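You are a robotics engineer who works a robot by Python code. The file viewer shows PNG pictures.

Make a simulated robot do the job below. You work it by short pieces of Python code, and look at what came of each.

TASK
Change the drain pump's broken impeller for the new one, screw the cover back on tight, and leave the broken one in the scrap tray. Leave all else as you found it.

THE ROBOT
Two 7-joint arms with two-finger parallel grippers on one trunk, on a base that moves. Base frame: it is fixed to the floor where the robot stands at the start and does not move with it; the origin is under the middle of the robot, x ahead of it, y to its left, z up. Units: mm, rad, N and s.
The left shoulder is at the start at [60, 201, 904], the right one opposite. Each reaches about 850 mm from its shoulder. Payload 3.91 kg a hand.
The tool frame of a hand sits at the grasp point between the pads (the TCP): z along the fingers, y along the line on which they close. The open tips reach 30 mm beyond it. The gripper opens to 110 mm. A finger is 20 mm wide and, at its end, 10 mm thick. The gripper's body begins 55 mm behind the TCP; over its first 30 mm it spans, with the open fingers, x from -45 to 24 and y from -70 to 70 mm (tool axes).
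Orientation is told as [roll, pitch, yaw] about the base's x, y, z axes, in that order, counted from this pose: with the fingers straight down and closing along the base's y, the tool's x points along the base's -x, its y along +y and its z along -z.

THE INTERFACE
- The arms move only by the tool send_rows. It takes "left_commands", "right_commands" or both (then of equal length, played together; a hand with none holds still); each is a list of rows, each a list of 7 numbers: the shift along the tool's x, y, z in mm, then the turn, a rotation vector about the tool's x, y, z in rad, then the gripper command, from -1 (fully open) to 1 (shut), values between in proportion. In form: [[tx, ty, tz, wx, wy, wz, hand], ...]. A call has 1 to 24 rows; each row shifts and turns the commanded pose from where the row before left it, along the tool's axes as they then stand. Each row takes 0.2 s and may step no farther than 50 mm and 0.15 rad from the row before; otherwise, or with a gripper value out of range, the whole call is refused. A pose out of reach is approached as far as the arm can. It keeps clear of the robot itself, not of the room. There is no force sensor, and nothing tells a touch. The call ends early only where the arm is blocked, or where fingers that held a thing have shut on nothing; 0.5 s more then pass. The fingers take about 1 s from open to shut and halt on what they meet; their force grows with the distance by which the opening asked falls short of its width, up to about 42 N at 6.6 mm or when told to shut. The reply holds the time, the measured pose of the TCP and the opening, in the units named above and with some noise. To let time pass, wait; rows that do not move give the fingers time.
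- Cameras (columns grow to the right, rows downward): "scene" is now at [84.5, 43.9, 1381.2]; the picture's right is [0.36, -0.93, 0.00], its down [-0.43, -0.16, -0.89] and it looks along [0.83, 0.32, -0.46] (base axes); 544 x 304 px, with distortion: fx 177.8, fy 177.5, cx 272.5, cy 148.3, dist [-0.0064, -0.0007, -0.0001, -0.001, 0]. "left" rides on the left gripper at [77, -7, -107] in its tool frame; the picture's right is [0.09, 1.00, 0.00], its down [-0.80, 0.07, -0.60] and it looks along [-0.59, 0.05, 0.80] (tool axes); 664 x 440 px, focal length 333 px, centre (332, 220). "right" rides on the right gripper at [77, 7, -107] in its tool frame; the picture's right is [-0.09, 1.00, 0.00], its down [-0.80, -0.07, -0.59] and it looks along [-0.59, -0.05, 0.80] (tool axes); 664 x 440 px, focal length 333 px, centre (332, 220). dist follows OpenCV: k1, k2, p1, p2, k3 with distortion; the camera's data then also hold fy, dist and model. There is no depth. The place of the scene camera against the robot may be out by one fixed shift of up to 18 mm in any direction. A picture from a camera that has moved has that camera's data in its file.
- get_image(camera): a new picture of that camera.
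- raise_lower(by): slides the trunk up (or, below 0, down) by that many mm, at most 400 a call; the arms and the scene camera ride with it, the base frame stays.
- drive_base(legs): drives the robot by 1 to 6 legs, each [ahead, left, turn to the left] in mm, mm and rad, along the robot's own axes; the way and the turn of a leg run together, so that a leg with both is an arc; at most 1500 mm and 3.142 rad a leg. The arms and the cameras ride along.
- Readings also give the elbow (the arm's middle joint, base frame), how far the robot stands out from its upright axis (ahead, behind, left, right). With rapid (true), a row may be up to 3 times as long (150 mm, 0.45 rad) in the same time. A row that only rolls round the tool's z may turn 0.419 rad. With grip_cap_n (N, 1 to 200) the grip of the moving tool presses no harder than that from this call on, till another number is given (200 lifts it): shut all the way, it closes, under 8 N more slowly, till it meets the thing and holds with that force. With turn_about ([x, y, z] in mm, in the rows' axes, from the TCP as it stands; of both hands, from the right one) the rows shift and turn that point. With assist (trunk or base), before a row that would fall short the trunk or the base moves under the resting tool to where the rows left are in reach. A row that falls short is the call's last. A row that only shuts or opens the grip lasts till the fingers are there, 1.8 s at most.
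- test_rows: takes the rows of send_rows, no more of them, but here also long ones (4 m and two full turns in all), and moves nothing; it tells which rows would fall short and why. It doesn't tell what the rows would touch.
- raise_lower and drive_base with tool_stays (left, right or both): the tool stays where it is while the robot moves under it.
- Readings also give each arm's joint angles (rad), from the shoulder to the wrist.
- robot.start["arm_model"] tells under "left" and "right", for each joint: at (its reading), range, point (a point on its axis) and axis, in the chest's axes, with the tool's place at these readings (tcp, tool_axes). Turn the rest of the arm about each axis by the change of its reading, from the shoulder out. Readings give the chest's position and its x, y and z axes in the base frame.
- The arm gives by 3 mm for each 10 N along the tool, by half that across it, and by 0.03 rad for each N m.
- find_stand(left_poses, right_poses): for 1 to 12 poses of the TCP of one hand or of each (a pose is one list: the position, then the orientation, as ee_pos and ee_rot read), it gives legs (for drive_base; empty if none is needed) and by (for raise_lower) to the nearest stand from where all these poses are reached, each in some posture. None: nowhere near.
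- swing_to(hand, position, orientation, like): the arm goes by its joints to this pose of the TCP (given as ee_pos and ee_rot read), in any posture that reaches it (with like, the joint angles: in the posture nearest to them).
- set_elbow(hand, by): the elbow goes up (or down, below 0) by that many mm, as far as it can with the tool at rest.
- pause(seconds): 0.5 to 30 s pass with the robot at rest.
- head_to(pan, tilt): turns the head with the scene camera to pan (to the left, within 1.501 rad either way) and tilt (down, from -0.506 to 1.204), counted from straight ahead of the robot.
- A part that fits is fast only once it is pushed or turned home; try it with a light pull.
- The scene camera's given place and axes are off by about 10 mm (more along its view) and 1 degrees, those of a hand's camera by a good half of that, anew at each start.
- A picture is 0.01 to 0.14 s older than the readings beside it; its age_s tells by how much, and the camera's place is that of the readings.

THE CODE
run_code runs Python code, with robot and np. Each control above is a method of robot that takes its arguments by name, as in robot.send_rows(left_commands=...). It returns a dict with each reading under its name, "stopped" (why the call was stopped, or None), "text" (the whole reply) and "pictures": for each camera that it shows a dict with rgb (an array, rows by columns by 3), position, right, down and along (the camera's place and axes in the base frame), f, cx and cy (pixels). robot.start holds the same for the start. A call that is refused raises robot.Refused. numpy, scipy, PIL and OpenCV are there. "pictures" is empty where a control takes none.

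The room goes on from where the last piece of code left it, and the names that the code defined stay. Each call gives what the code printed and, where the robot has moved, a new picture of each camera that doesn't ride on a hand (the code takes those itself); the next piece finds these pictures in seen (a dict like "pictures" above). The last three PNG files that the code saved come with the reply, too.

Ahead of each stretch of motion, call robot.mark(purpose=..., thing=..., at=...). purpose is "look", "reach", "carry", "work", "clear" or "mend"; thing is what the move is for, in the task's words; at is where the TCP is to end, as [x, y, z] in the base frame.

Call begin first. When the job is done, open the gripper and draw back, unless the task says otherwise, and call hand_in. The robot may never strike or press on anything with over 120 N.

Request:
begin()

```text
The code runs in /workdir/runs/start0.
time: 0.0
left_ee_pos: [384.9, 344.0, 1147.5]
left_ee_rot: [0.0, 0.001, -0.001]
left_gripper_width: 110.1
left_joint angles: [-0.115, 0.127, -0.061, 0.995, -0.379, 2.011, -0.11]
left_elbow: [104.0, 309.8, 1219.5]
right_ee_pos: [309.8, 1.1, 1087.9]
right_ee_rot: [0.0, 0.001, 0.0]
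right_gripper_width: 110.1
right_joint angles: [-0.927, 0.288, -0.014, 1.372, -0.211, 1.759, 0.902]
right_elbow: [119.4, -239.4, 1234.3]
trunk travel left (down, up): [-348.0, 242.0]
robot x, y, heading: [0.6, 3.1, -0.003]
stands out: [430.0, 287.0, 414.0, 316.0]
chest position: [0.4, 0.9, 904.0]
chest axes: [[1.0, 0.0, -0.0012], [0.0, 1.0, -0.0007], [0.0012, 0.0007, 1.0]]
head pan, tilt: [0.363, 0.478]
at 0 s; pictures: scene
```

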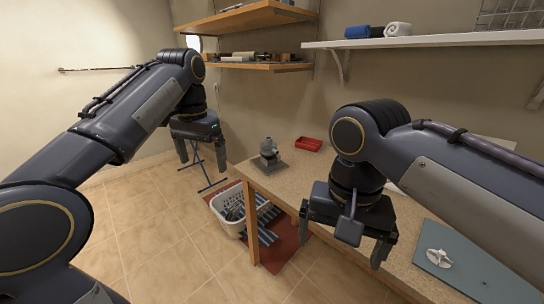

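```python
from PIL import Image
import json
print(robot.start.keys())
print(robot.start['text'])
print(robot.start['arm_model'])
def save(p,name,s=2):
    im=Image.fromarray(p['rgb']); im=im.resize((im.width*s,im.height*s),Image.LANCZOS); im.save(name)
P={}
for c in ['scene','left','right']:
    r=robot.get_image(camera=c); p=r['pictures'][c]; P[c]=p
    print(c,{k:v for k,v in p.items() if k!='rgb'})
    save(p,c+'.png',3 if c=='scene' else 2)
```

```text
dict_keys(['stopped', 'text', 'time', 'left_ee_pos', 'left_ee_rot', 'left_gripper_width', 'left_joint angles', 'left_elbow', 'right_ee_pos', 'right_ee_rot', 'right_gripper_width', 'right_joint angles', 'right_elbow', 'trunk travel left (down, up)', 'robot x, y, heading', 'stands out', 'chest position', 'chest axes', 'head pan, tilt', 'pictures', 'arm_model'])
time: 0.0
left_ee_pos: [384.9, 344.0, 1147.5]
left_ee_rot: [0.0, 0.001, -0.001]
left_gripper_width: 110.1
left_joint angles: [-0.115, 0.127, -0.061, 0.995, -0.379, 2.011, -0.11]
left_elbow: [104.0, 309.8, 1219.5]
right_ee_pos: [309.8, 1.1, 1087.9]
right_ee_rot: [0.0, 0.001, 0.0]
right_gripper_width: 110.1
right_joint angles: [-0.927, 0.288, -0.014, 1.372, -0.211, 1.759, 0.902]
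right_elbow: [119.4, -239.4, 1234.3]
trunk travel left (down, up): [-348.0, 242.0]
robot x, y, heading: [0.6, 3.1, -0.003]
stands out: [430.0, 287.0, 414.0, 316.0]
chest position: [0.4, 0.9, 904.0]
chest axes: [[1.0, 0.0, -0.0012], [0.0, 1.0, -0.0007], [0.0012, 0.0007, 1.0]]
head pan, tilt: [0.363, 0.478]
{'left': {'at': [-0.11519, 0.12706, -0.06109, 0.99536, -0.37943, 2.00992, -0.11013], 'range': [[-2.25147, 2.25147], [-1.46608, 2.05949], [-2.56563, 2.56563], [0.03491, 2.6529], [-2.86234, 2.86234], [-2.00713, 2.00713], [-3.00197, 3.00197]], 'point': [[59.1, 145.7, -150.8], [58.9, 200.8, 0.4], [71.6, 233.8, 95.5], [101.1, 310.9, 317.2], [190.9, 320.8, 359.8], [381.6, 341.8, 450.3], [381.7, 341.9, 380.3]], 'axis': [[-0.0011, 0.3423, 0.9396], [0.1153, 0.9334, -0.3399], [-0.1249, -0.3258, -0.9372], [0.0549, 0.9408, -0.3344], [-0.8991, -0.0991, -0.4265], [-0.1099, 0.9939, 0.0006], [-0.0014, -0.0008, 1.0]], 'slides': [False, False, False, False, False, False, False], 'tcp': [381.9, 342.0, 245.3], 'tool_axes': [[-1.0, 0.0, -0.0014], [0.0, 1.0, 0.0008], [0.0014, 0.0008, -1.0]]}, 'right': {'at': [-0.92625, 0.28833, -0.01344, 1.37165, -0.21118, 1.75842, 0.90251], 'range': [[-2.25147, 2.25147], [-1.46608, 2.05949], [-2.56563, 2.56563], [0.03491, 2.6529], [-2.86234, 2.86234], [-2.00713, 2.00713], [-3.00197, 3.00197]], 'point': [[59.1, -146.7, -151.0], [58.9, -202.0, 0.2], [76.1, -213.8, 99.4], [116.3, -241.2, 330.9], [177.1, -164.3, 349.7], [306.2, -0.7, 389.6], [306.3, -0.7, 319.6]], 'axis': [[0.0011, 0.3435, -0.9391], [-0.7996, 0.5643, 0.2055], [0.1697, -0.1159, 0.9787], [-0.7918, 0.5753, 0.2054], [0.6088, 0.7708, 0.1879], [-0.7847, 0.6199, -0.0005], [0.0012, 0.0007, -1.0]], 'slides': [False, False, False, False, False, False, False], 'tcp': [306.5, -0.6, 184.6], 'tool_axes': [[-1.0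, 0.0003, -0.0012], [0.0003, 1.0, 0.0007], [0.0012, 0.0007, -1.0]]}}
scene {'position': array([  84.5,   43.9, 1381.2]), 'right': array([ 3.555e-01, -9.347e-01,  2.000e-04]), 'down': array([-0.4317, -0.1644, -0.8869]), 'along': array([ 0.829 ,  0.3152, -0.4619]), 'f': 177.8, 'cx': 272.5, 'cy': 148.3, 'fy': 177.5, 'dist': array([-0.0064, -0.0007, -0.0001, -0.001 ,  0.    ]), 'model': 'radial', 'age_s': 0.037}
left {'position': array([ 307.8,  336.9, 1254.2]), 'right': array([-0.0881,  0.9961, -0.001 ]), 'down': array([0.8017, 0.0715, 0.5935]), 'along': array([ 0.5913,  0.0514, -0.8048]), 'f': 333.1, 'cx': 332.0, 'cy': 220.0, 'age_s': 0.053}
right {'position': array([ 231.5,    8.5, 1194.8]), 'right': array([9.050e-02, 9.959e-01, 8.000e-04]), 'down': array([ 0.801 , -0.0733,  0.5943]), 'along': array([ 0.5919, -0.053 , -0.8043]), 'f': 333.1, 'cx': 332.0, 'cy': 220.0, 'age_s': 0.045}
at 0 s; pictures: scene.png, left.png, right.png
```

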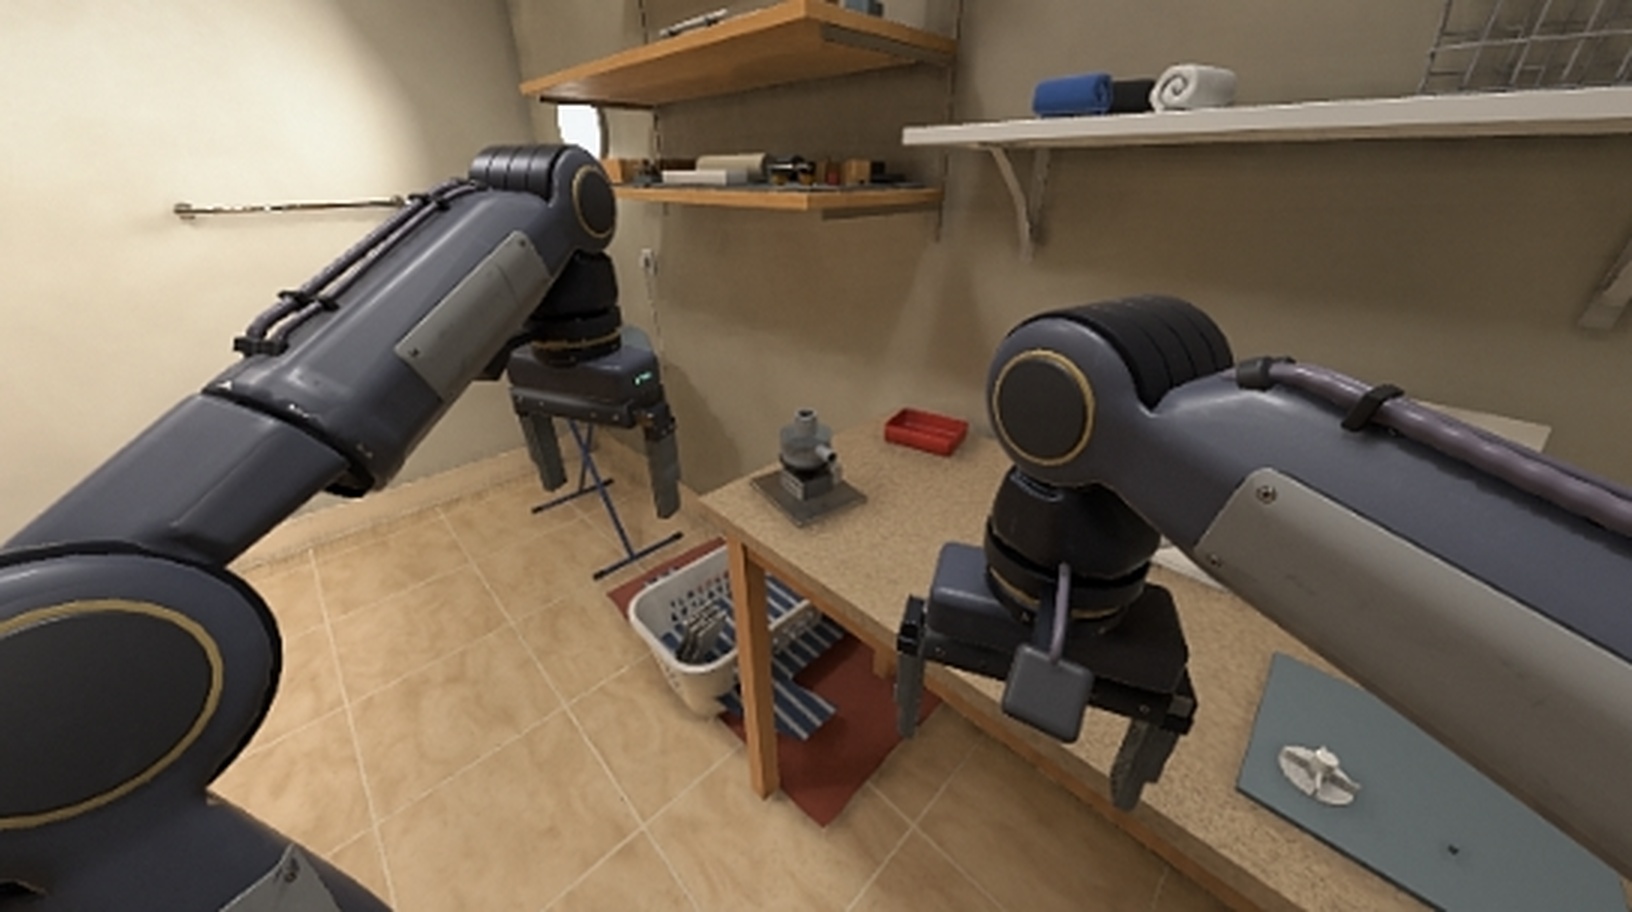

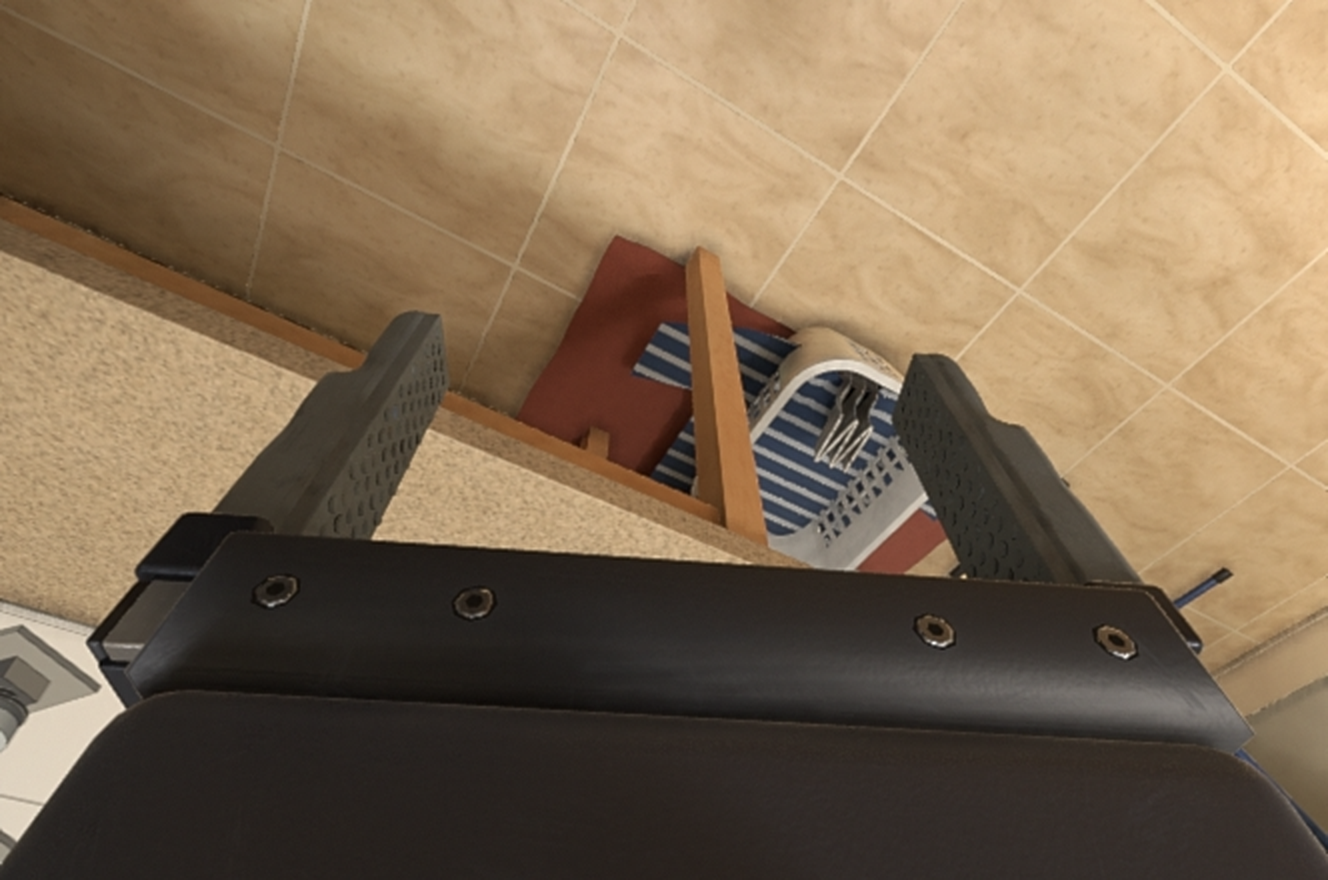

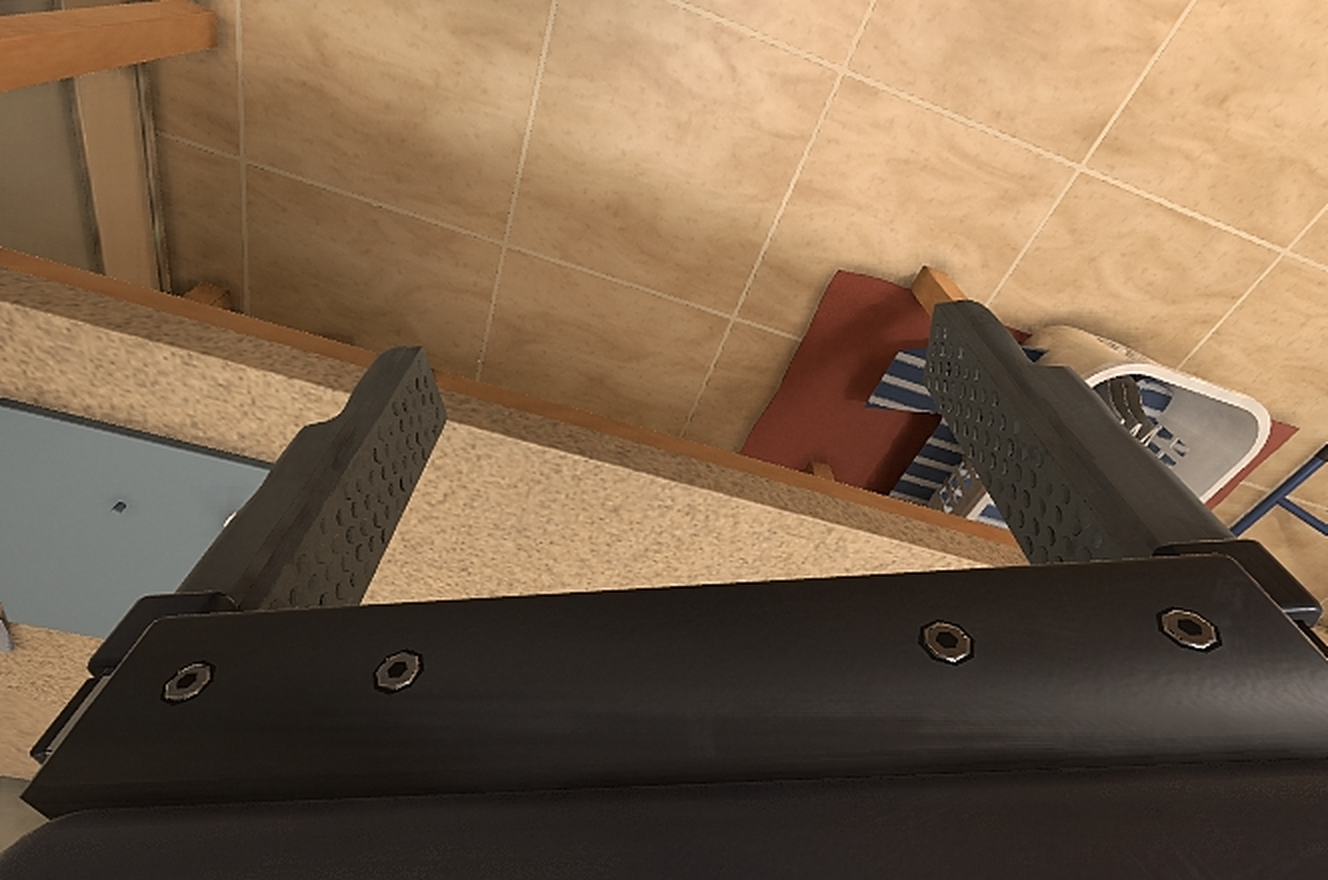

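```python
import cv2
from scipy.spatial.transform import Rotation as Rot
def ray(p,u,v):
    if 'dist' in p:
        K=np.array([[p['f'],0,p['cx']],[0,p.get('fy',p['f']),p['cy']],[0,0,1]])
        x,y=cv2.undistortPoints(np.array([[[u,v]]],float),K,np.array(p['dist']))[0,0]
    else:
        x=(u-p['cx'])/p['f']; y=(v-p['cy'])/p['f']
    d=p['right']*x+p['down']*y+p['along']
    return np.array(p['position'],float), d/np.linalg.norm(d)
def onz(p,u,v,z):
    o,d=ray(p,u,v); return o+d*(z-o[2])/d[2]
def tri(obs):
    A=np.zeros((3,3));b=np.zeros(3);rs=[]
    for p,u,v in obs:
        o,d=ray(p,u,v);M=np.eye(3)-np.outer(d,d);A+=M;b+=M@o;rs.append((o,M))
    x=np.linalg.solve(A,b)
    return x,[round(float(np.linalg.norm(M@(x-o))),1) for o,M in rs]
def proj(p,X):
    X=np.atleast_2d(X)-p['position']
    c=np.stack([X@p['right'],X@p['down'],X@p['along']],1)
    if 'dist' in p:
        K=np.array([[p['f'],0,p['cx']],[0,p.get('fy',p['f']),p['cy']],[0,0,1]])
        return cv2.projectPoints(c,np.zeros(3),np.zeros(3),K,np.array(p['dist']))[0][:,0]
    return np.stack([p['cx']+p['f']*c[:,0]/c[:,2],p['cy']+p['f']*c[:,1]/c[:,2]],1)
def crop(p,u0,v0,u1,v1,s,name):
    im=Image.fromarray(p['rgb']).crop((u0,v0,u1,v1)); im=im.resize((im.width*s,im.height*s),Image.BICUBIC); im.save(name)
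np.set_printoptions(precision=3,suppress=True)
P0=dict(P)
print(tri([(P['scene'],1454/3,850/3),(P['right'],60,253)]))
print('leg foot',tri([(P['scene'],765/3,797/3),(P['left'],350,124),(P['right'],463,133)]))
for z in [800,830,860]:
    print(z,'corner',onz(P['scene'],700/3,497/3,z),'pump',onz(P['scene'],808/3,492/3,z),'tray',onz(P['scene'],925/3,440/3,z),'imp',onz(P['scene'],1320/3,778/3,z))
    print('  edge',onz(P['left'],0,130,z),onz(P['left'],375,282,z),onz(P['right'],0,150,z),onz(P['right'],490,283,z),onz(P['scene'],890/3,627/3,z))
crop(P['scene'],235,120,335,190,12,'a.png')
crop(P['scene'],400,210,544,304,9,'b.png')
```

```text
(array([ 505.019, -389.116,  856.535]), [2.1, 2.1])
leg foot (array([755.625, 444.801,   2.337]), [9.7, 7.7, 9.4])
800 corner [834.911 578.741 800.   ] pump [928.286 385.183 800.   ] tray [1243.426  208.094  800.   ] imp [ 592.926 -342.959  800.   ]
  edge [ 525.675 -115.683  800.   ] [784.686 463.321 800.   ] [ 373.023 -428.845  800.   ] [680.425 240.02  800.   ] [638.415 143.795 800.   ]
830 corner [796.177 551.134 830.   ] pump [884.732 367.567 830.   ] tray [1183.606  199.618  830.   ] imp [ 566.683 -322.991  830.   ]
  edge [511.285 -85.79  830.   ] [753.188 454.971 830.   ] [ 362.269 -395.612  830.   ] [646.312 222.428 830.   ] [609.823 138.639 830.   ]
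860 corner [757.443 523.527 860.   ] pump [841.178 349.951 860.   ] tray [1123.785  191.143  860.   ] imp [ 540.439 -303.022  860.   ]
  edge [496.894 -55.897 860.   ] [721.69  446.621 860.   ] [ 351.515 -362.38   860.   ] [612.199 204.835 860.   ] [581.232 133.483 860.   ]
at 0 s; pictures: a.png, b.png
```

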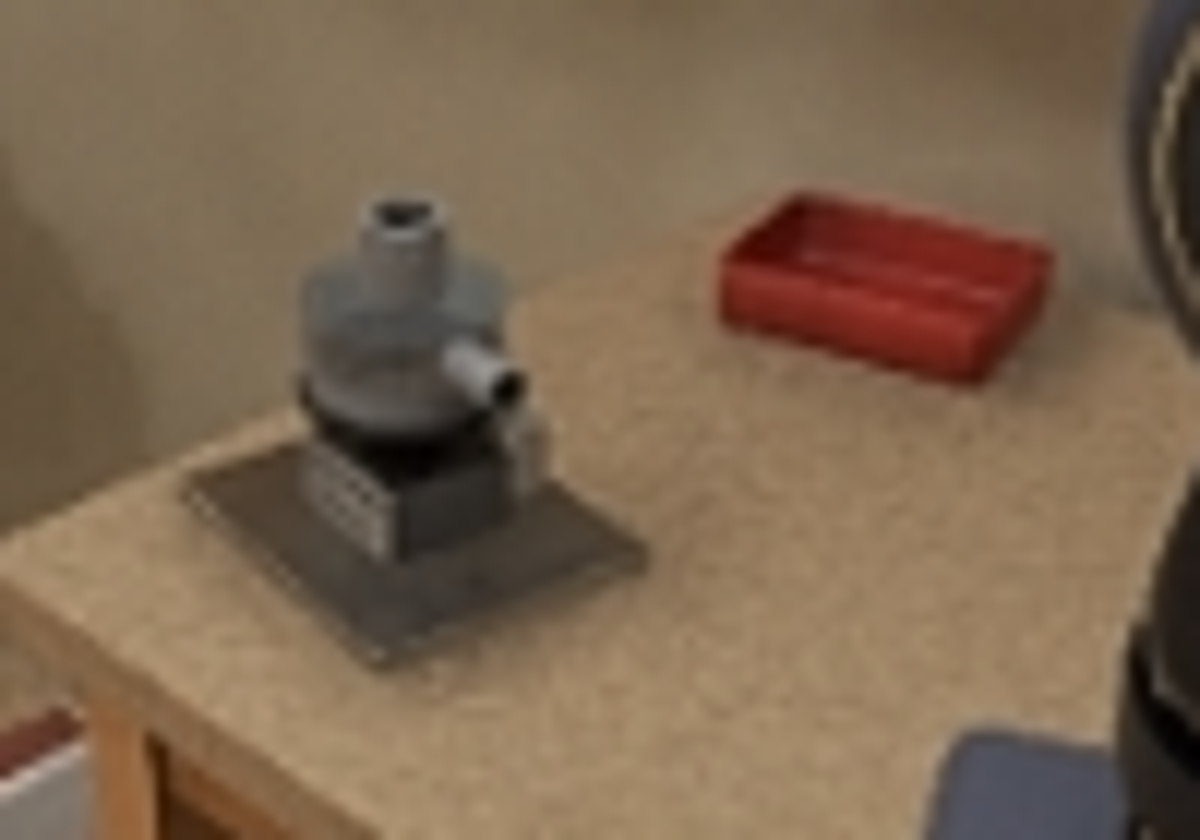

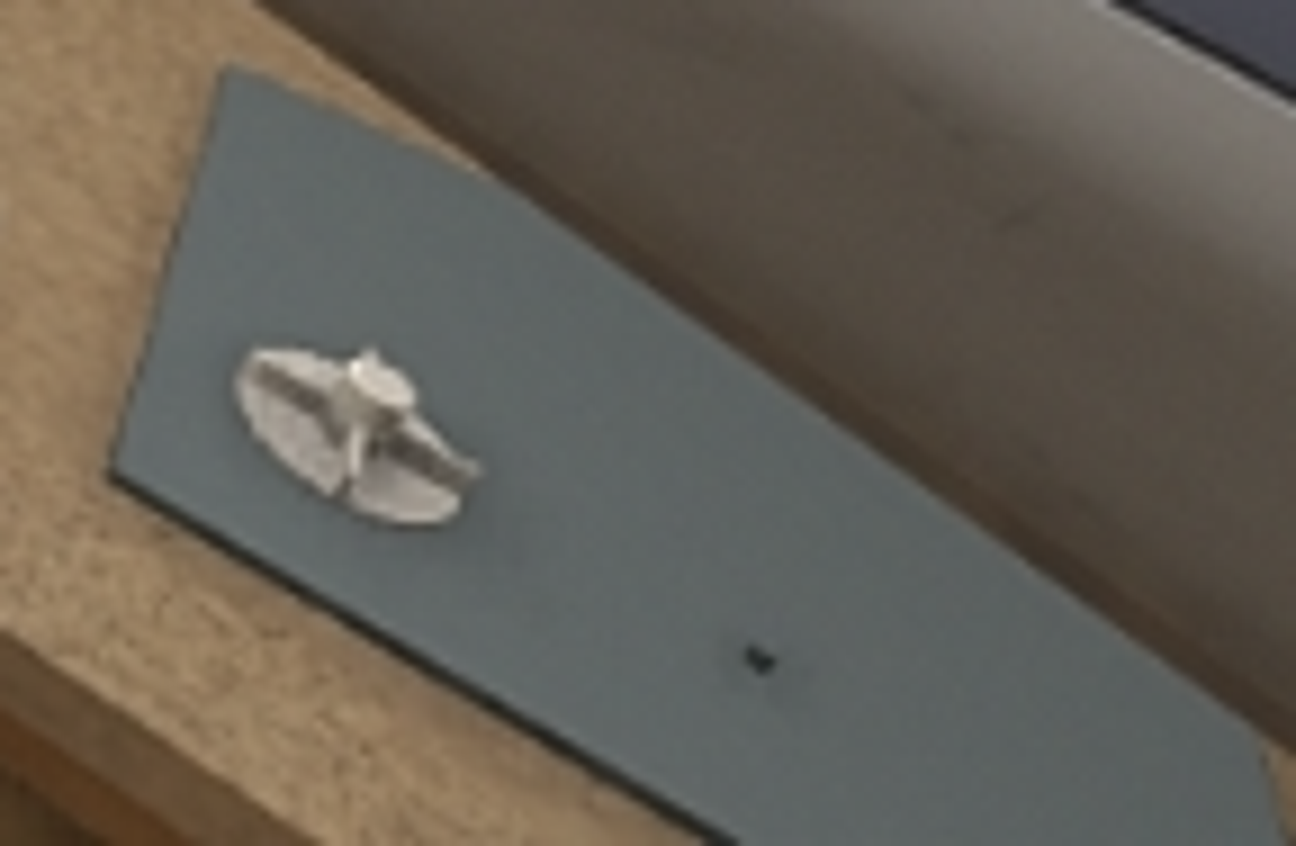

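```python
robot.mark(purpose="look",thing="bench with the new impeller",at=[310,1,1088])
r=robot.head_to(pan=-0.75,tilt=0.65)
p=robot.get_image(camera='scene')['pictures']['scene'];S1=p
save(p,'scene.png',3)
```

```text
at 2 s; pictures: scene, scene.png
```

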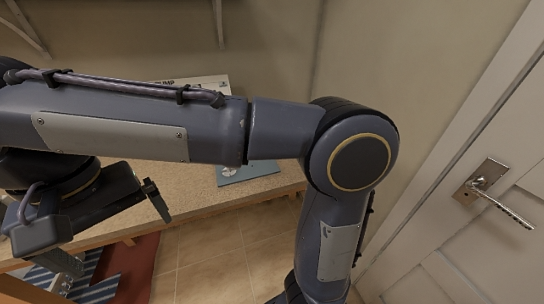

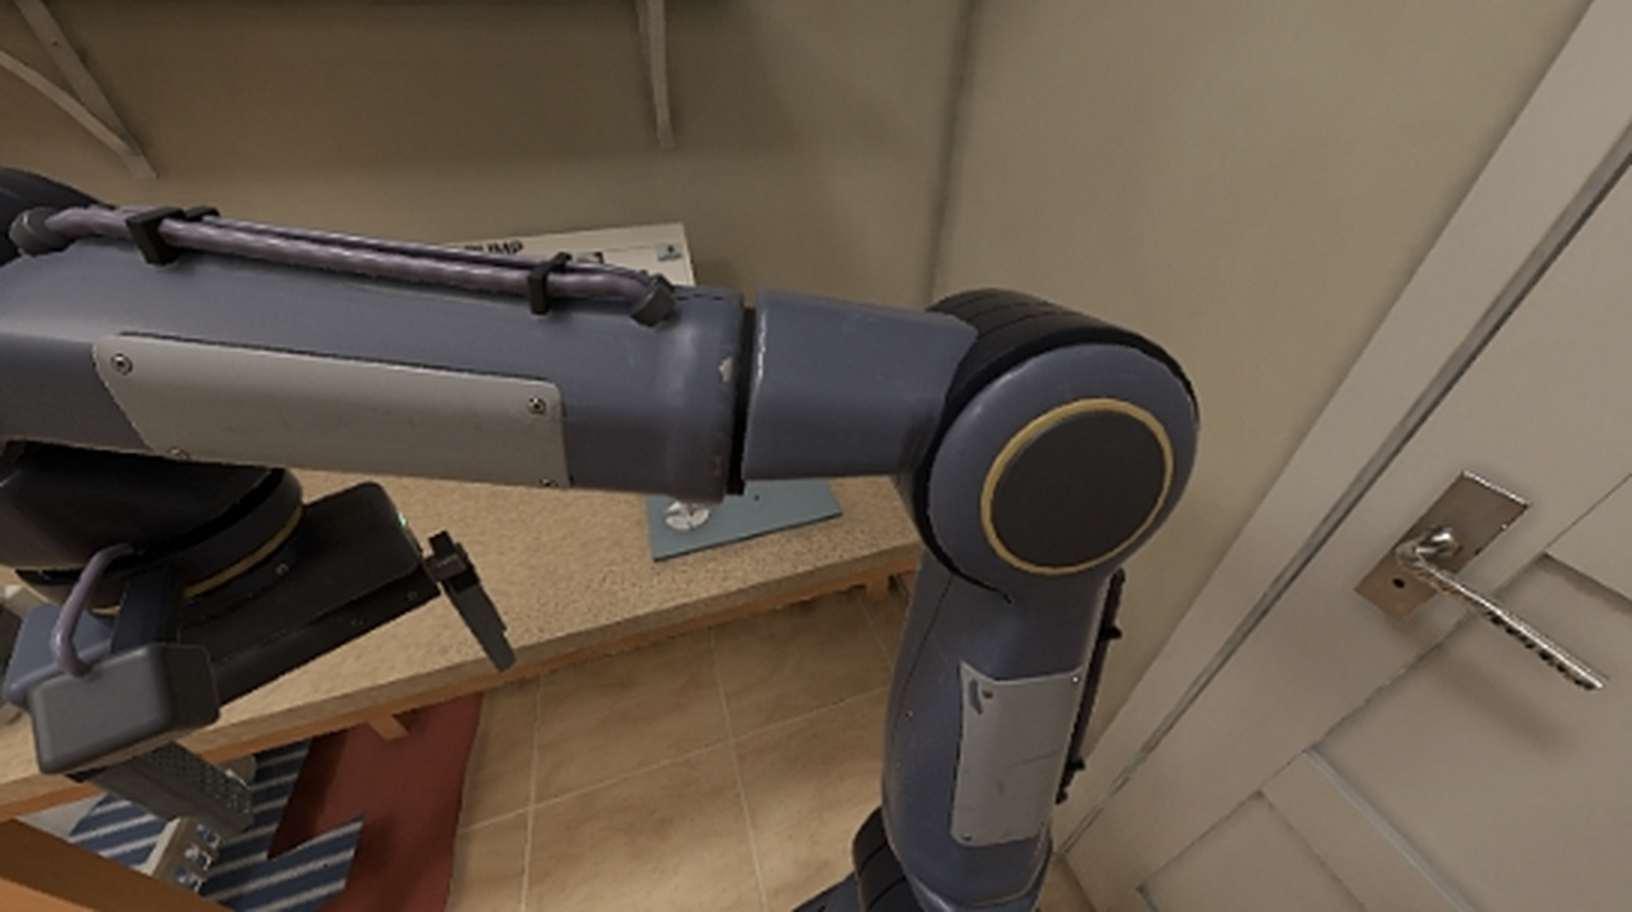

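```python
TH=-0.425
N=np.array([np.cos(TH),np.sin(TH),0]);T=np.array([-np.sin(TH),np.cos(TH),0]);Z=np.array([0,0,1.])
def W(n,t,z): return n*N+t*T+z*Z
def B(X): X=np.asarray(X,float); return np.stack([X@N,X@T,X@Z],-1)
R0=np.diag([-1.,1,-1])
def RM(rpy): return Rot.from_euler('xyz',rpy).as_matrix()@R0
def RPY(R): return Rot.from_matrix(R@R0.T).as_euler('xyz')
last=r
def show(r):
    global last; last=r
    print('stopped:',r['stopped'],'t',r['time'],'base',r['robot x, y, heading'],'chest',r['chest position'])
    for h in ['left','right']:
        print(h,'B',B(r[h+'_ee_pos']).round(1),'rot',r[h+'_ee_rot'],'w',r[h+'_gripper_width'],'q',r[h+'_joint angles'],'elbow',B(r[h+'_elbow']).round(0))
def leg_to(n,t,th):
    x,y,h=last['robot x, y, heading'];d=W(n,t,0)[:2]-[x,y];dt=th-h;a=-(h+dt/2)
    v=np.array([[np.cos(a),-np.sin(a)],[np.sin(a),np.cos(a)]])@d/np.sinc(dt/2/np.pi)
    return [float(v[0]),float(v[1]),float(dt)]
def pose(n,t,z,yaw=0,pitch=0): return list(map(float,W(n,t,z)))+[0,pitch,TH+yaw]
print(robot.find_stand(left_poses=[pose(632,676,990),pose(632,676,1100),pose(950,650,900,0,-0.3)],right_poses=[pose(629,-55,885),pose(632,676,980,0.8),pose(632,676,1080,0.8)])['text'])
print(robot.find_stand(left_poses=[pose(632,676,990),pose(632,676,1100),pose(950,650,900,0,0)],right_poses=[pose(629,-55,885),pose(632,676,980,0.8),pose(632,676,1080,0.8)])['text'])
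print(leg_to(120,400,TH))
```

```text
legs: None
by: None
legs: None
by: None
[202.68642365264625, 365.54591835241956, -0.422]
at 2 s; pictures: scene
```

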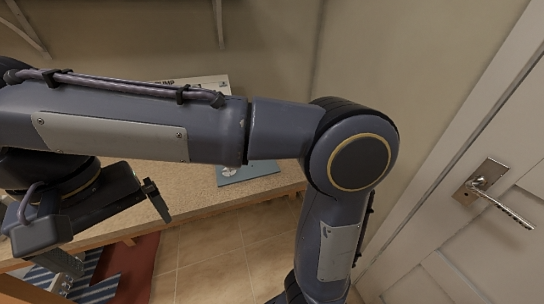

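```python
robot.mark(purpose="reach",thing="drain pump",at=list(map(float,W(515,834,1147))))
r=robot.drive_base(legs=[leg_to(130,490,TH)]);show(r)
r=robot.head_to(pan=0.0,tilt=0.6);show(r)
def pics(cs=('scene','left','right')):
    out={}
    for c in cs:
        p=robot.get_image(camera=c)['pictures'][c];out[c]=p
        save(p,c+'.png',3 if c=='scene' else 2)
    return out
P1=pics()
```

```text
stopped: None t 5.0 base [315.6, 400.7, -0.42] chest [317.3, 397.6, 903.2]
left B [ 508.1  837.3 1147.9] rot [-0.002, 0.003, -0.419] w 110.1 q [-0.113, 0.129, -0.061, 0.993, -0.379, 2.011, -0.112] elbow [ 225.  809. 1222.]
right B [ 433.   495.4 1088.1] rot [-0.001, 0.001, -0.421] w 110.1 q [-0.925, 0.29, -0.014, 1.37, -0.211, 1.759, 0.902] elbow [ 241.  253. 1234.]
stopped: None t 6.5 base [315.5, 400.7, -0.42] chest [317.1, 397.5, 903.2]
left B [ 507.9  837.  1148. ] rot [-0.002, 0.003, -0.419] w 110.1 q [-0.115, 0.127, -0.061, 0.993, -0.379, 2.011, -0.112] elbow [ 225.  809. 1222.]
right B [ 432.9  495.2 1088.1] rot [-0.001, 0.001, -0.421] w 110.1 q [-0.925, 0.29, -0.014, 1.37, -0.211, 1.759, 0.902] elbow [ 241.  253. 1234.]
at 6 s; pictures: scene, scene.png, left.png, right.png
```

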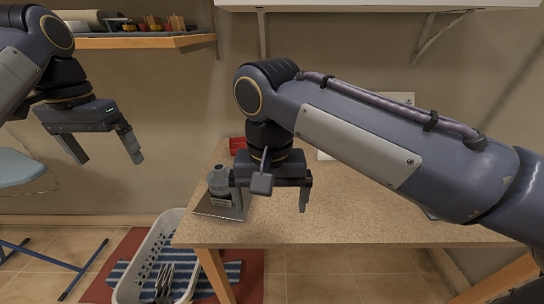

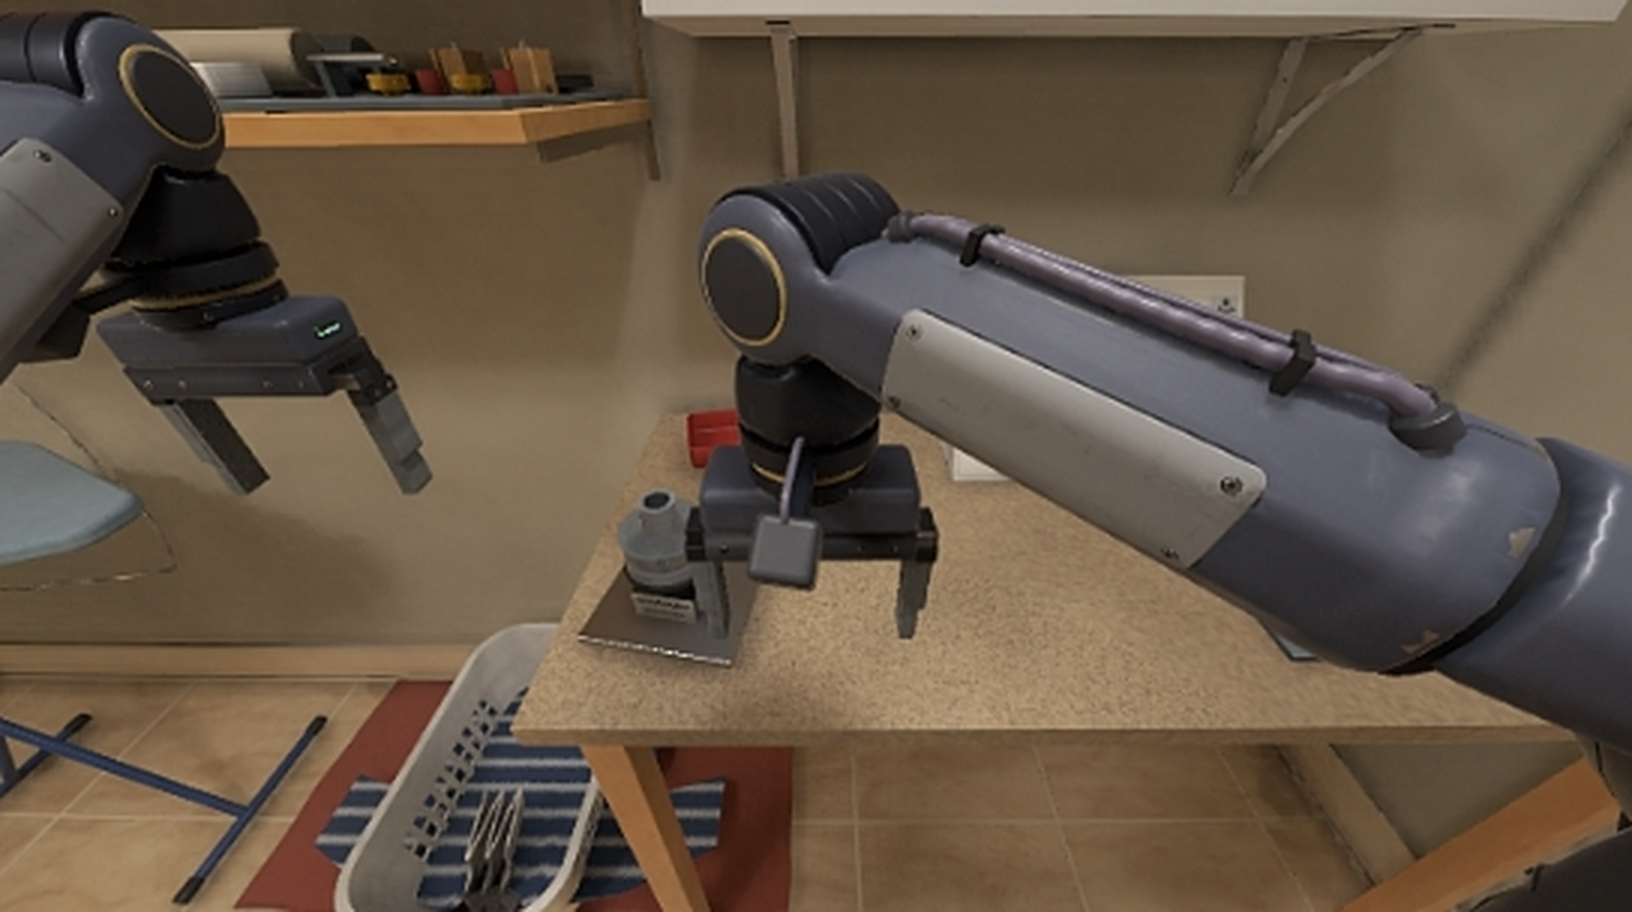

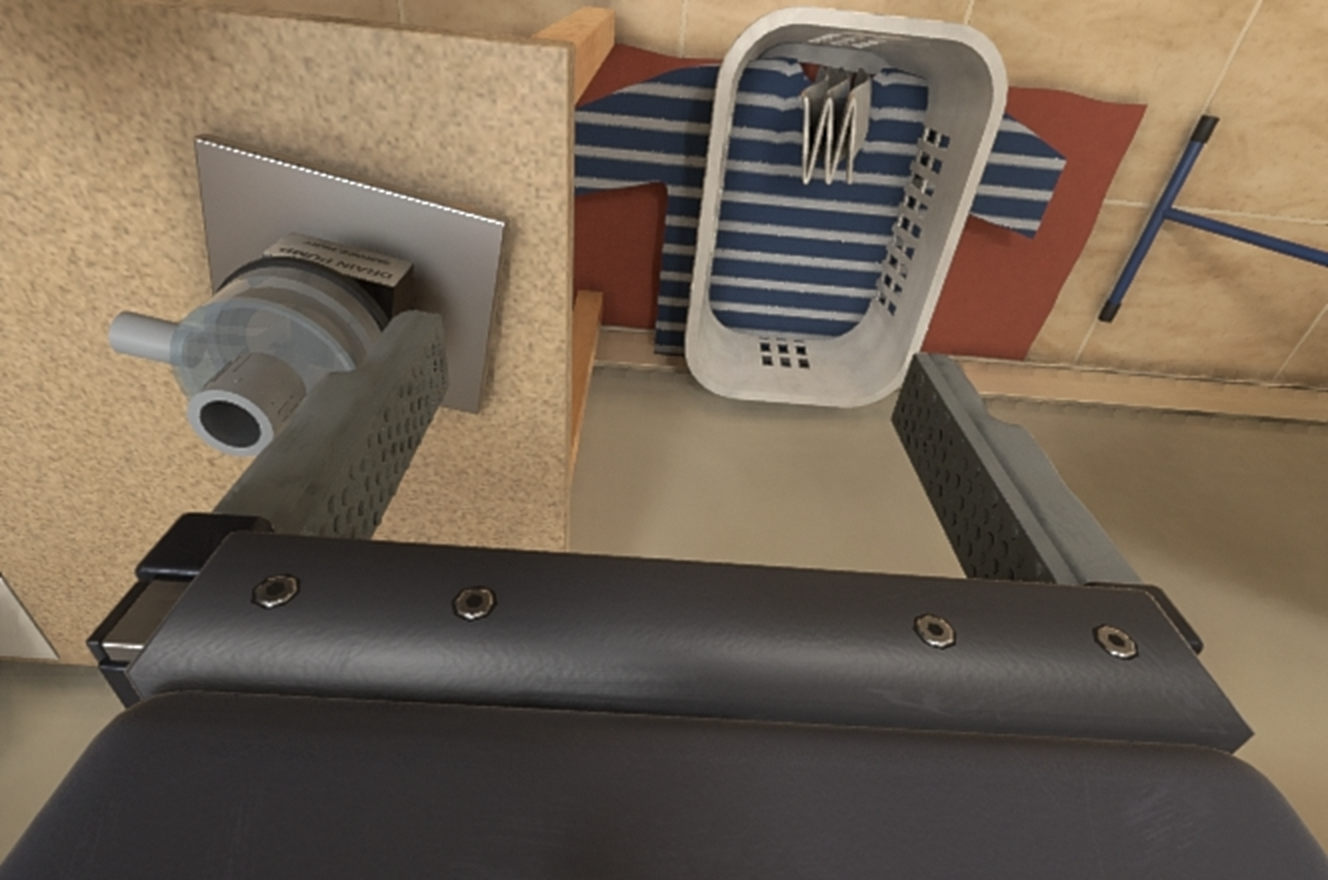

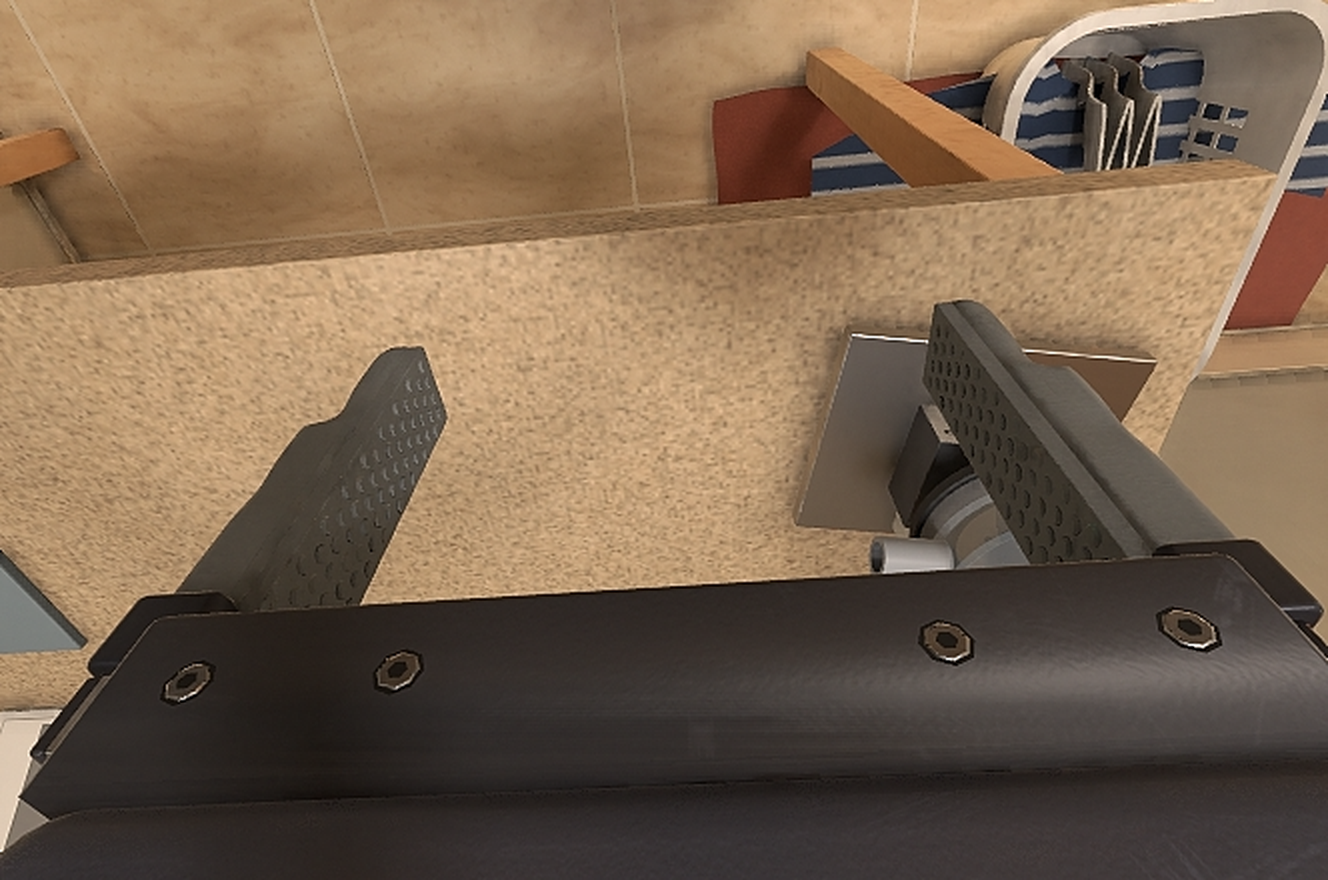

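```python
S,L,Rr=P1['scene'],P1['left'],P1['right']
def tb(obs):
    x,e=tri(obs);return B(x).round(1),e
print('plate FR',tb([(L,197/2,139/2),(Rr,852/2,336/2),(S,731/3,661/3)]),tb([(L,197/2,139/2),(Rr,852/2,336/2)]))
print('plate FL',tb([(L,504/2,224/2),(Rr,1155/2,362/2),(S,580/3,636/3)]),tb([(L,504/2,224/2),(Rr,1155/2,362/2)]))
print('table corner',tb([(L,571/2,43/2),(Rr,1276/2,176/2),(S,513/3,730/3)]))
print('inlet top',tb([(L,231/2,423/2),(S,657/3,498/3)]), tb([(L,231/2,423/2),(P0['scene'],235+405/12-.5,120+212/12-.5)]))
print('outlet end',tb([(L,118/2,332/2),(Rr,877/2,555/2)]))
print('shelf front corner',tb([(S,522/3,112/3),(P0['scene'],805/3,195/3)]),tb([(S,527/3,143/3),(P0['scene'],805/3,209/3)]))
print('shelf back corner',tb([(S,648/3,100/3),(P0['scene'],943/3,188/3)]))
print('white shelf',tb([(S,645/3,14/3),(P0['scene'],904/3,141/3)]))
print('card BL',B(onz(S,953/3,480/3,850)),'card TR',tb([(S,1245/3,277/3),(S1,683/3,223/3),(P0['scene'],1550/3,427/3)]))
crop(L,40,100,240,240,6,'a.png')

AM=robot.start['arm_model']
def fk(h,q):
    m=AM[h];M=np.eye(4);pts=[]
    for i in range(7):
        p=np.array(m['point'][i]);pts.append(M[:3,:3]@p+M[:3,3])
        a=np.array(m['axis'][i]);Rm=Rot.from_rotvec(a/np.linalg.norm(a)*(q[i]-m['at'][i])).as_matrix()
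        A=np.eye(4);A[:3,:3]=Rm;A[:3,3]=p-Rm@p;M=M@A
    return M[:3,:3]@m['tcp']+M[:3,3],M[:3,:3]@np.array(m['tool_axes']).T,pts
def cur(h,r=None):
    r=r or last
    return np.array(r[h+'_ee_pos'],float),RM(r[h+'_ee_rot'])
def ori(yaw=0,pitch=0,roll=0): return RM([roll,pitch,TH+yaw])
def gw(w): return float(np.clip(1-2*w/110,-1,1))
G={'left':-1.,'right':-1.}
def path_poses(p0,R0_,wps,step=40,astep=0.12):
    # wps: list of (pos,R); returns dense poses
    out=[];p,R=p0,R0_
    for p1,R1 in wps:
        rv=Rot.from_matrix(R.T@R1).as_rotvec()
        n=max(1,int(np.ceil(max(np.linalg.norm(p1-p)/step,np.linalg.norm(rv)/astep))))
        for i in range(1,n+1): out.append((p+(p1-p)*i/n,R@Rot.from_rotvec(rv*i/n).as_matrix()))
        p,R=p1,R1
    return out
def to_rows(p,R,poses,g0,g1=None):
    rows=[];n=len(poses);g1=g0 if g1 is None else g1
    for i,(p1,R1) in enumerate(poses):
        rows.append([float(x) for x in list(R.T@(p1-p))+list(Rot.from_matrix(R.T@R1).as_rotvec())]+[float(g1)])
        p,R=p1,R1
    return rows
def plan(h,wps,g=None,step=40,astep=0.12,start=None):
    p,R=start or cur(h)
    return to_rows(p,R,path_poses(p,R,wps,step,astep),G[h],g)
def send(left=None,right=None,**kw):
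    a={}
    if left and right:
        n=max(len(left),len(right))
        left=left+[[0,0,0,0,0,0,left[-1][6]]]*(n-len(left));right=right+[[0,0,0,0,0,0,right[-1][6]]]*(n-len(right))
    if left: a['left_commands']=left
    if right: a['right_commands']=right
    r=robot.send_rows(**a,**kw)
    if left:G['left']=left[-1][6]
    if right:G['right']=right[-1][6]
    show(r);return r
rows=plan('right',[(W(560,130,1040),ori(-0.3,-0.6))])
print(len(rows),robot.test_rows(right_commands=rows)['text'])
```

```text
plate FR (array([536. , 586.8, 869.1]), [0.6, 3.4, 3.7]) (array([534.5, 588.5, 869.6]), [1.5, 1.5])
plate FL (array([562.4, 751.1, 876.1]), [2.4, 4.2, 3.0]) (array([561.3, 752.5, 877.7]), [2.9, 2.9])
table corner (array([471.4, 786. , 858.8]), [2.7, 4.5, 3.4])
inlet top (array([ 617. ,  656.4, 1018.2]), [3.9, 3.9]) (array([ 610.8,  661.3, 1022.7]), [1.6, 1.6])
outlet end (array([601.2, 584.5, 967.5]), [0.4, 0.4])
shelf front corner (array([ 662.6,  708.3, 1346.4]), [1.0, 1.0]) (array([ 666.3,  712.6, 1326.7]), [0.8, 0.8])
shelf back corner (array([1046.4,  720.2, 1345.6]), [1.3, 1.3])
white shelf (array([ 818.9,  649.8, 1416.9]), [1.6, 1.6])
card BL [866.901 284.389 850.   ] card TR (array([ 988.3, -125.6, 1132. ]), [0.6, 3.2, 3.7])
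10 every row is in reach
at 6 s; pictures: scene, a.png
```

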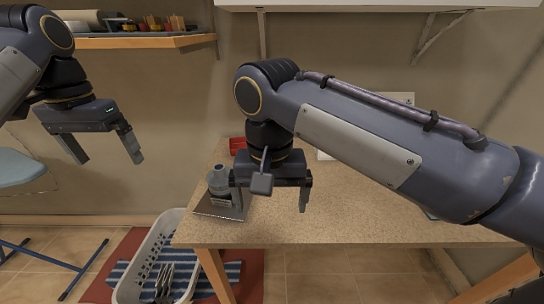

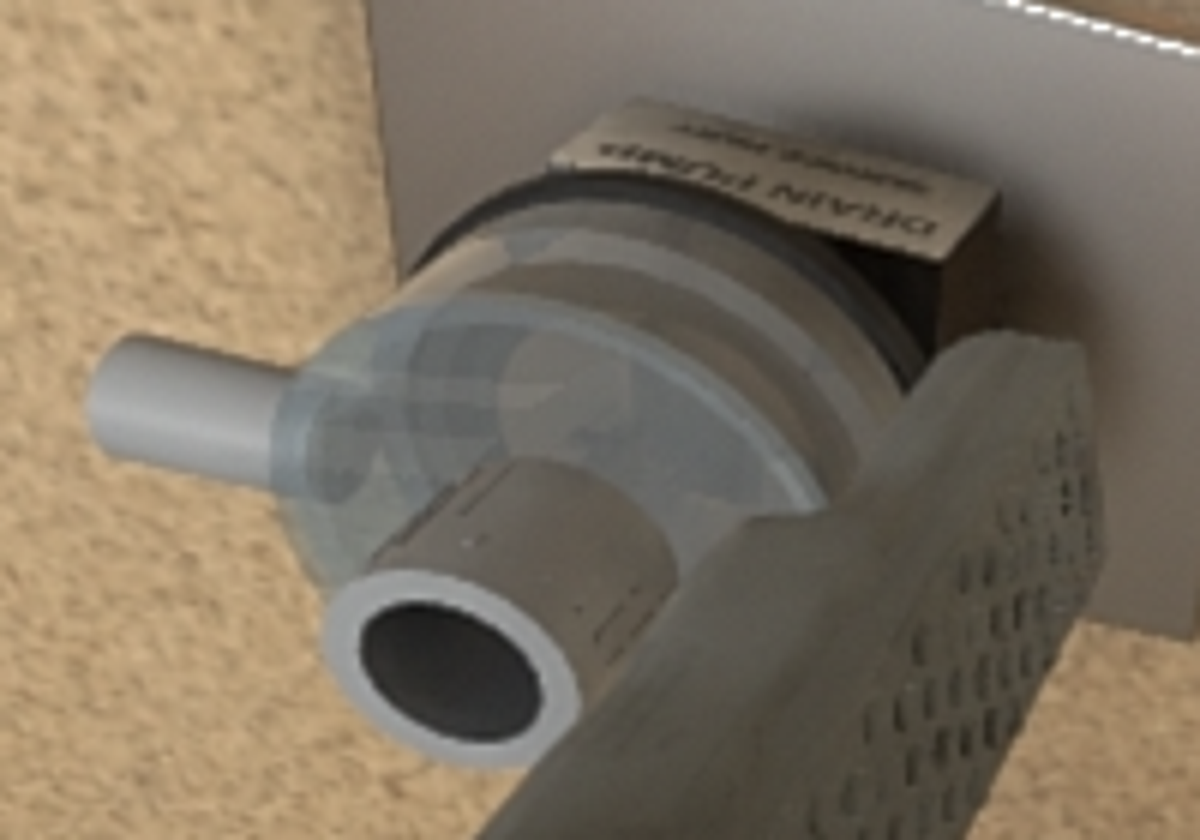

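```python
def mark(purpose,thing,at): robot.mark(purpose=purpose,thing=thing,at=[float(x) for x in at])
tgt=W(610,90,1080)
rows=plan('right',[(tgt,ori(-0.03,-0.9))])
print(robot.test_rows(right_commands=rows)['text'])
mark('look','drain pump instruction card',tgt)
send(right=rows)
P2=pics(('scene','right'))
Image.fromarray(P2['right']['rgb']).rotate(180).resize((1660,1100),Image.LANCZOS).save('right.png')
```

```text
every row is in reach
stopped: None t 10.0 base [315.5, 400.7, -0.42] chest [317.0, 396.2, 903.8]
left B [ 507.4  837.2 1148.7] rot [0.0, 0.003, -0.419] w 110.1 q [-0.115, 0.129, -0.061, 0.993, -0.379, 2.012, -0.112] elbow [ 225.  809. 1222.]
right B [ 609.6   88.9 1076.9] rot [0.004, -0.9, -0.461] w 110.1 q [-0.607, -0.166, -0.771, 1.634, -0.286, 0.679, -0.222] elbow [ 139.  146. 1205.]
at 10 s; pictures: scene, scene.png, right.png
```

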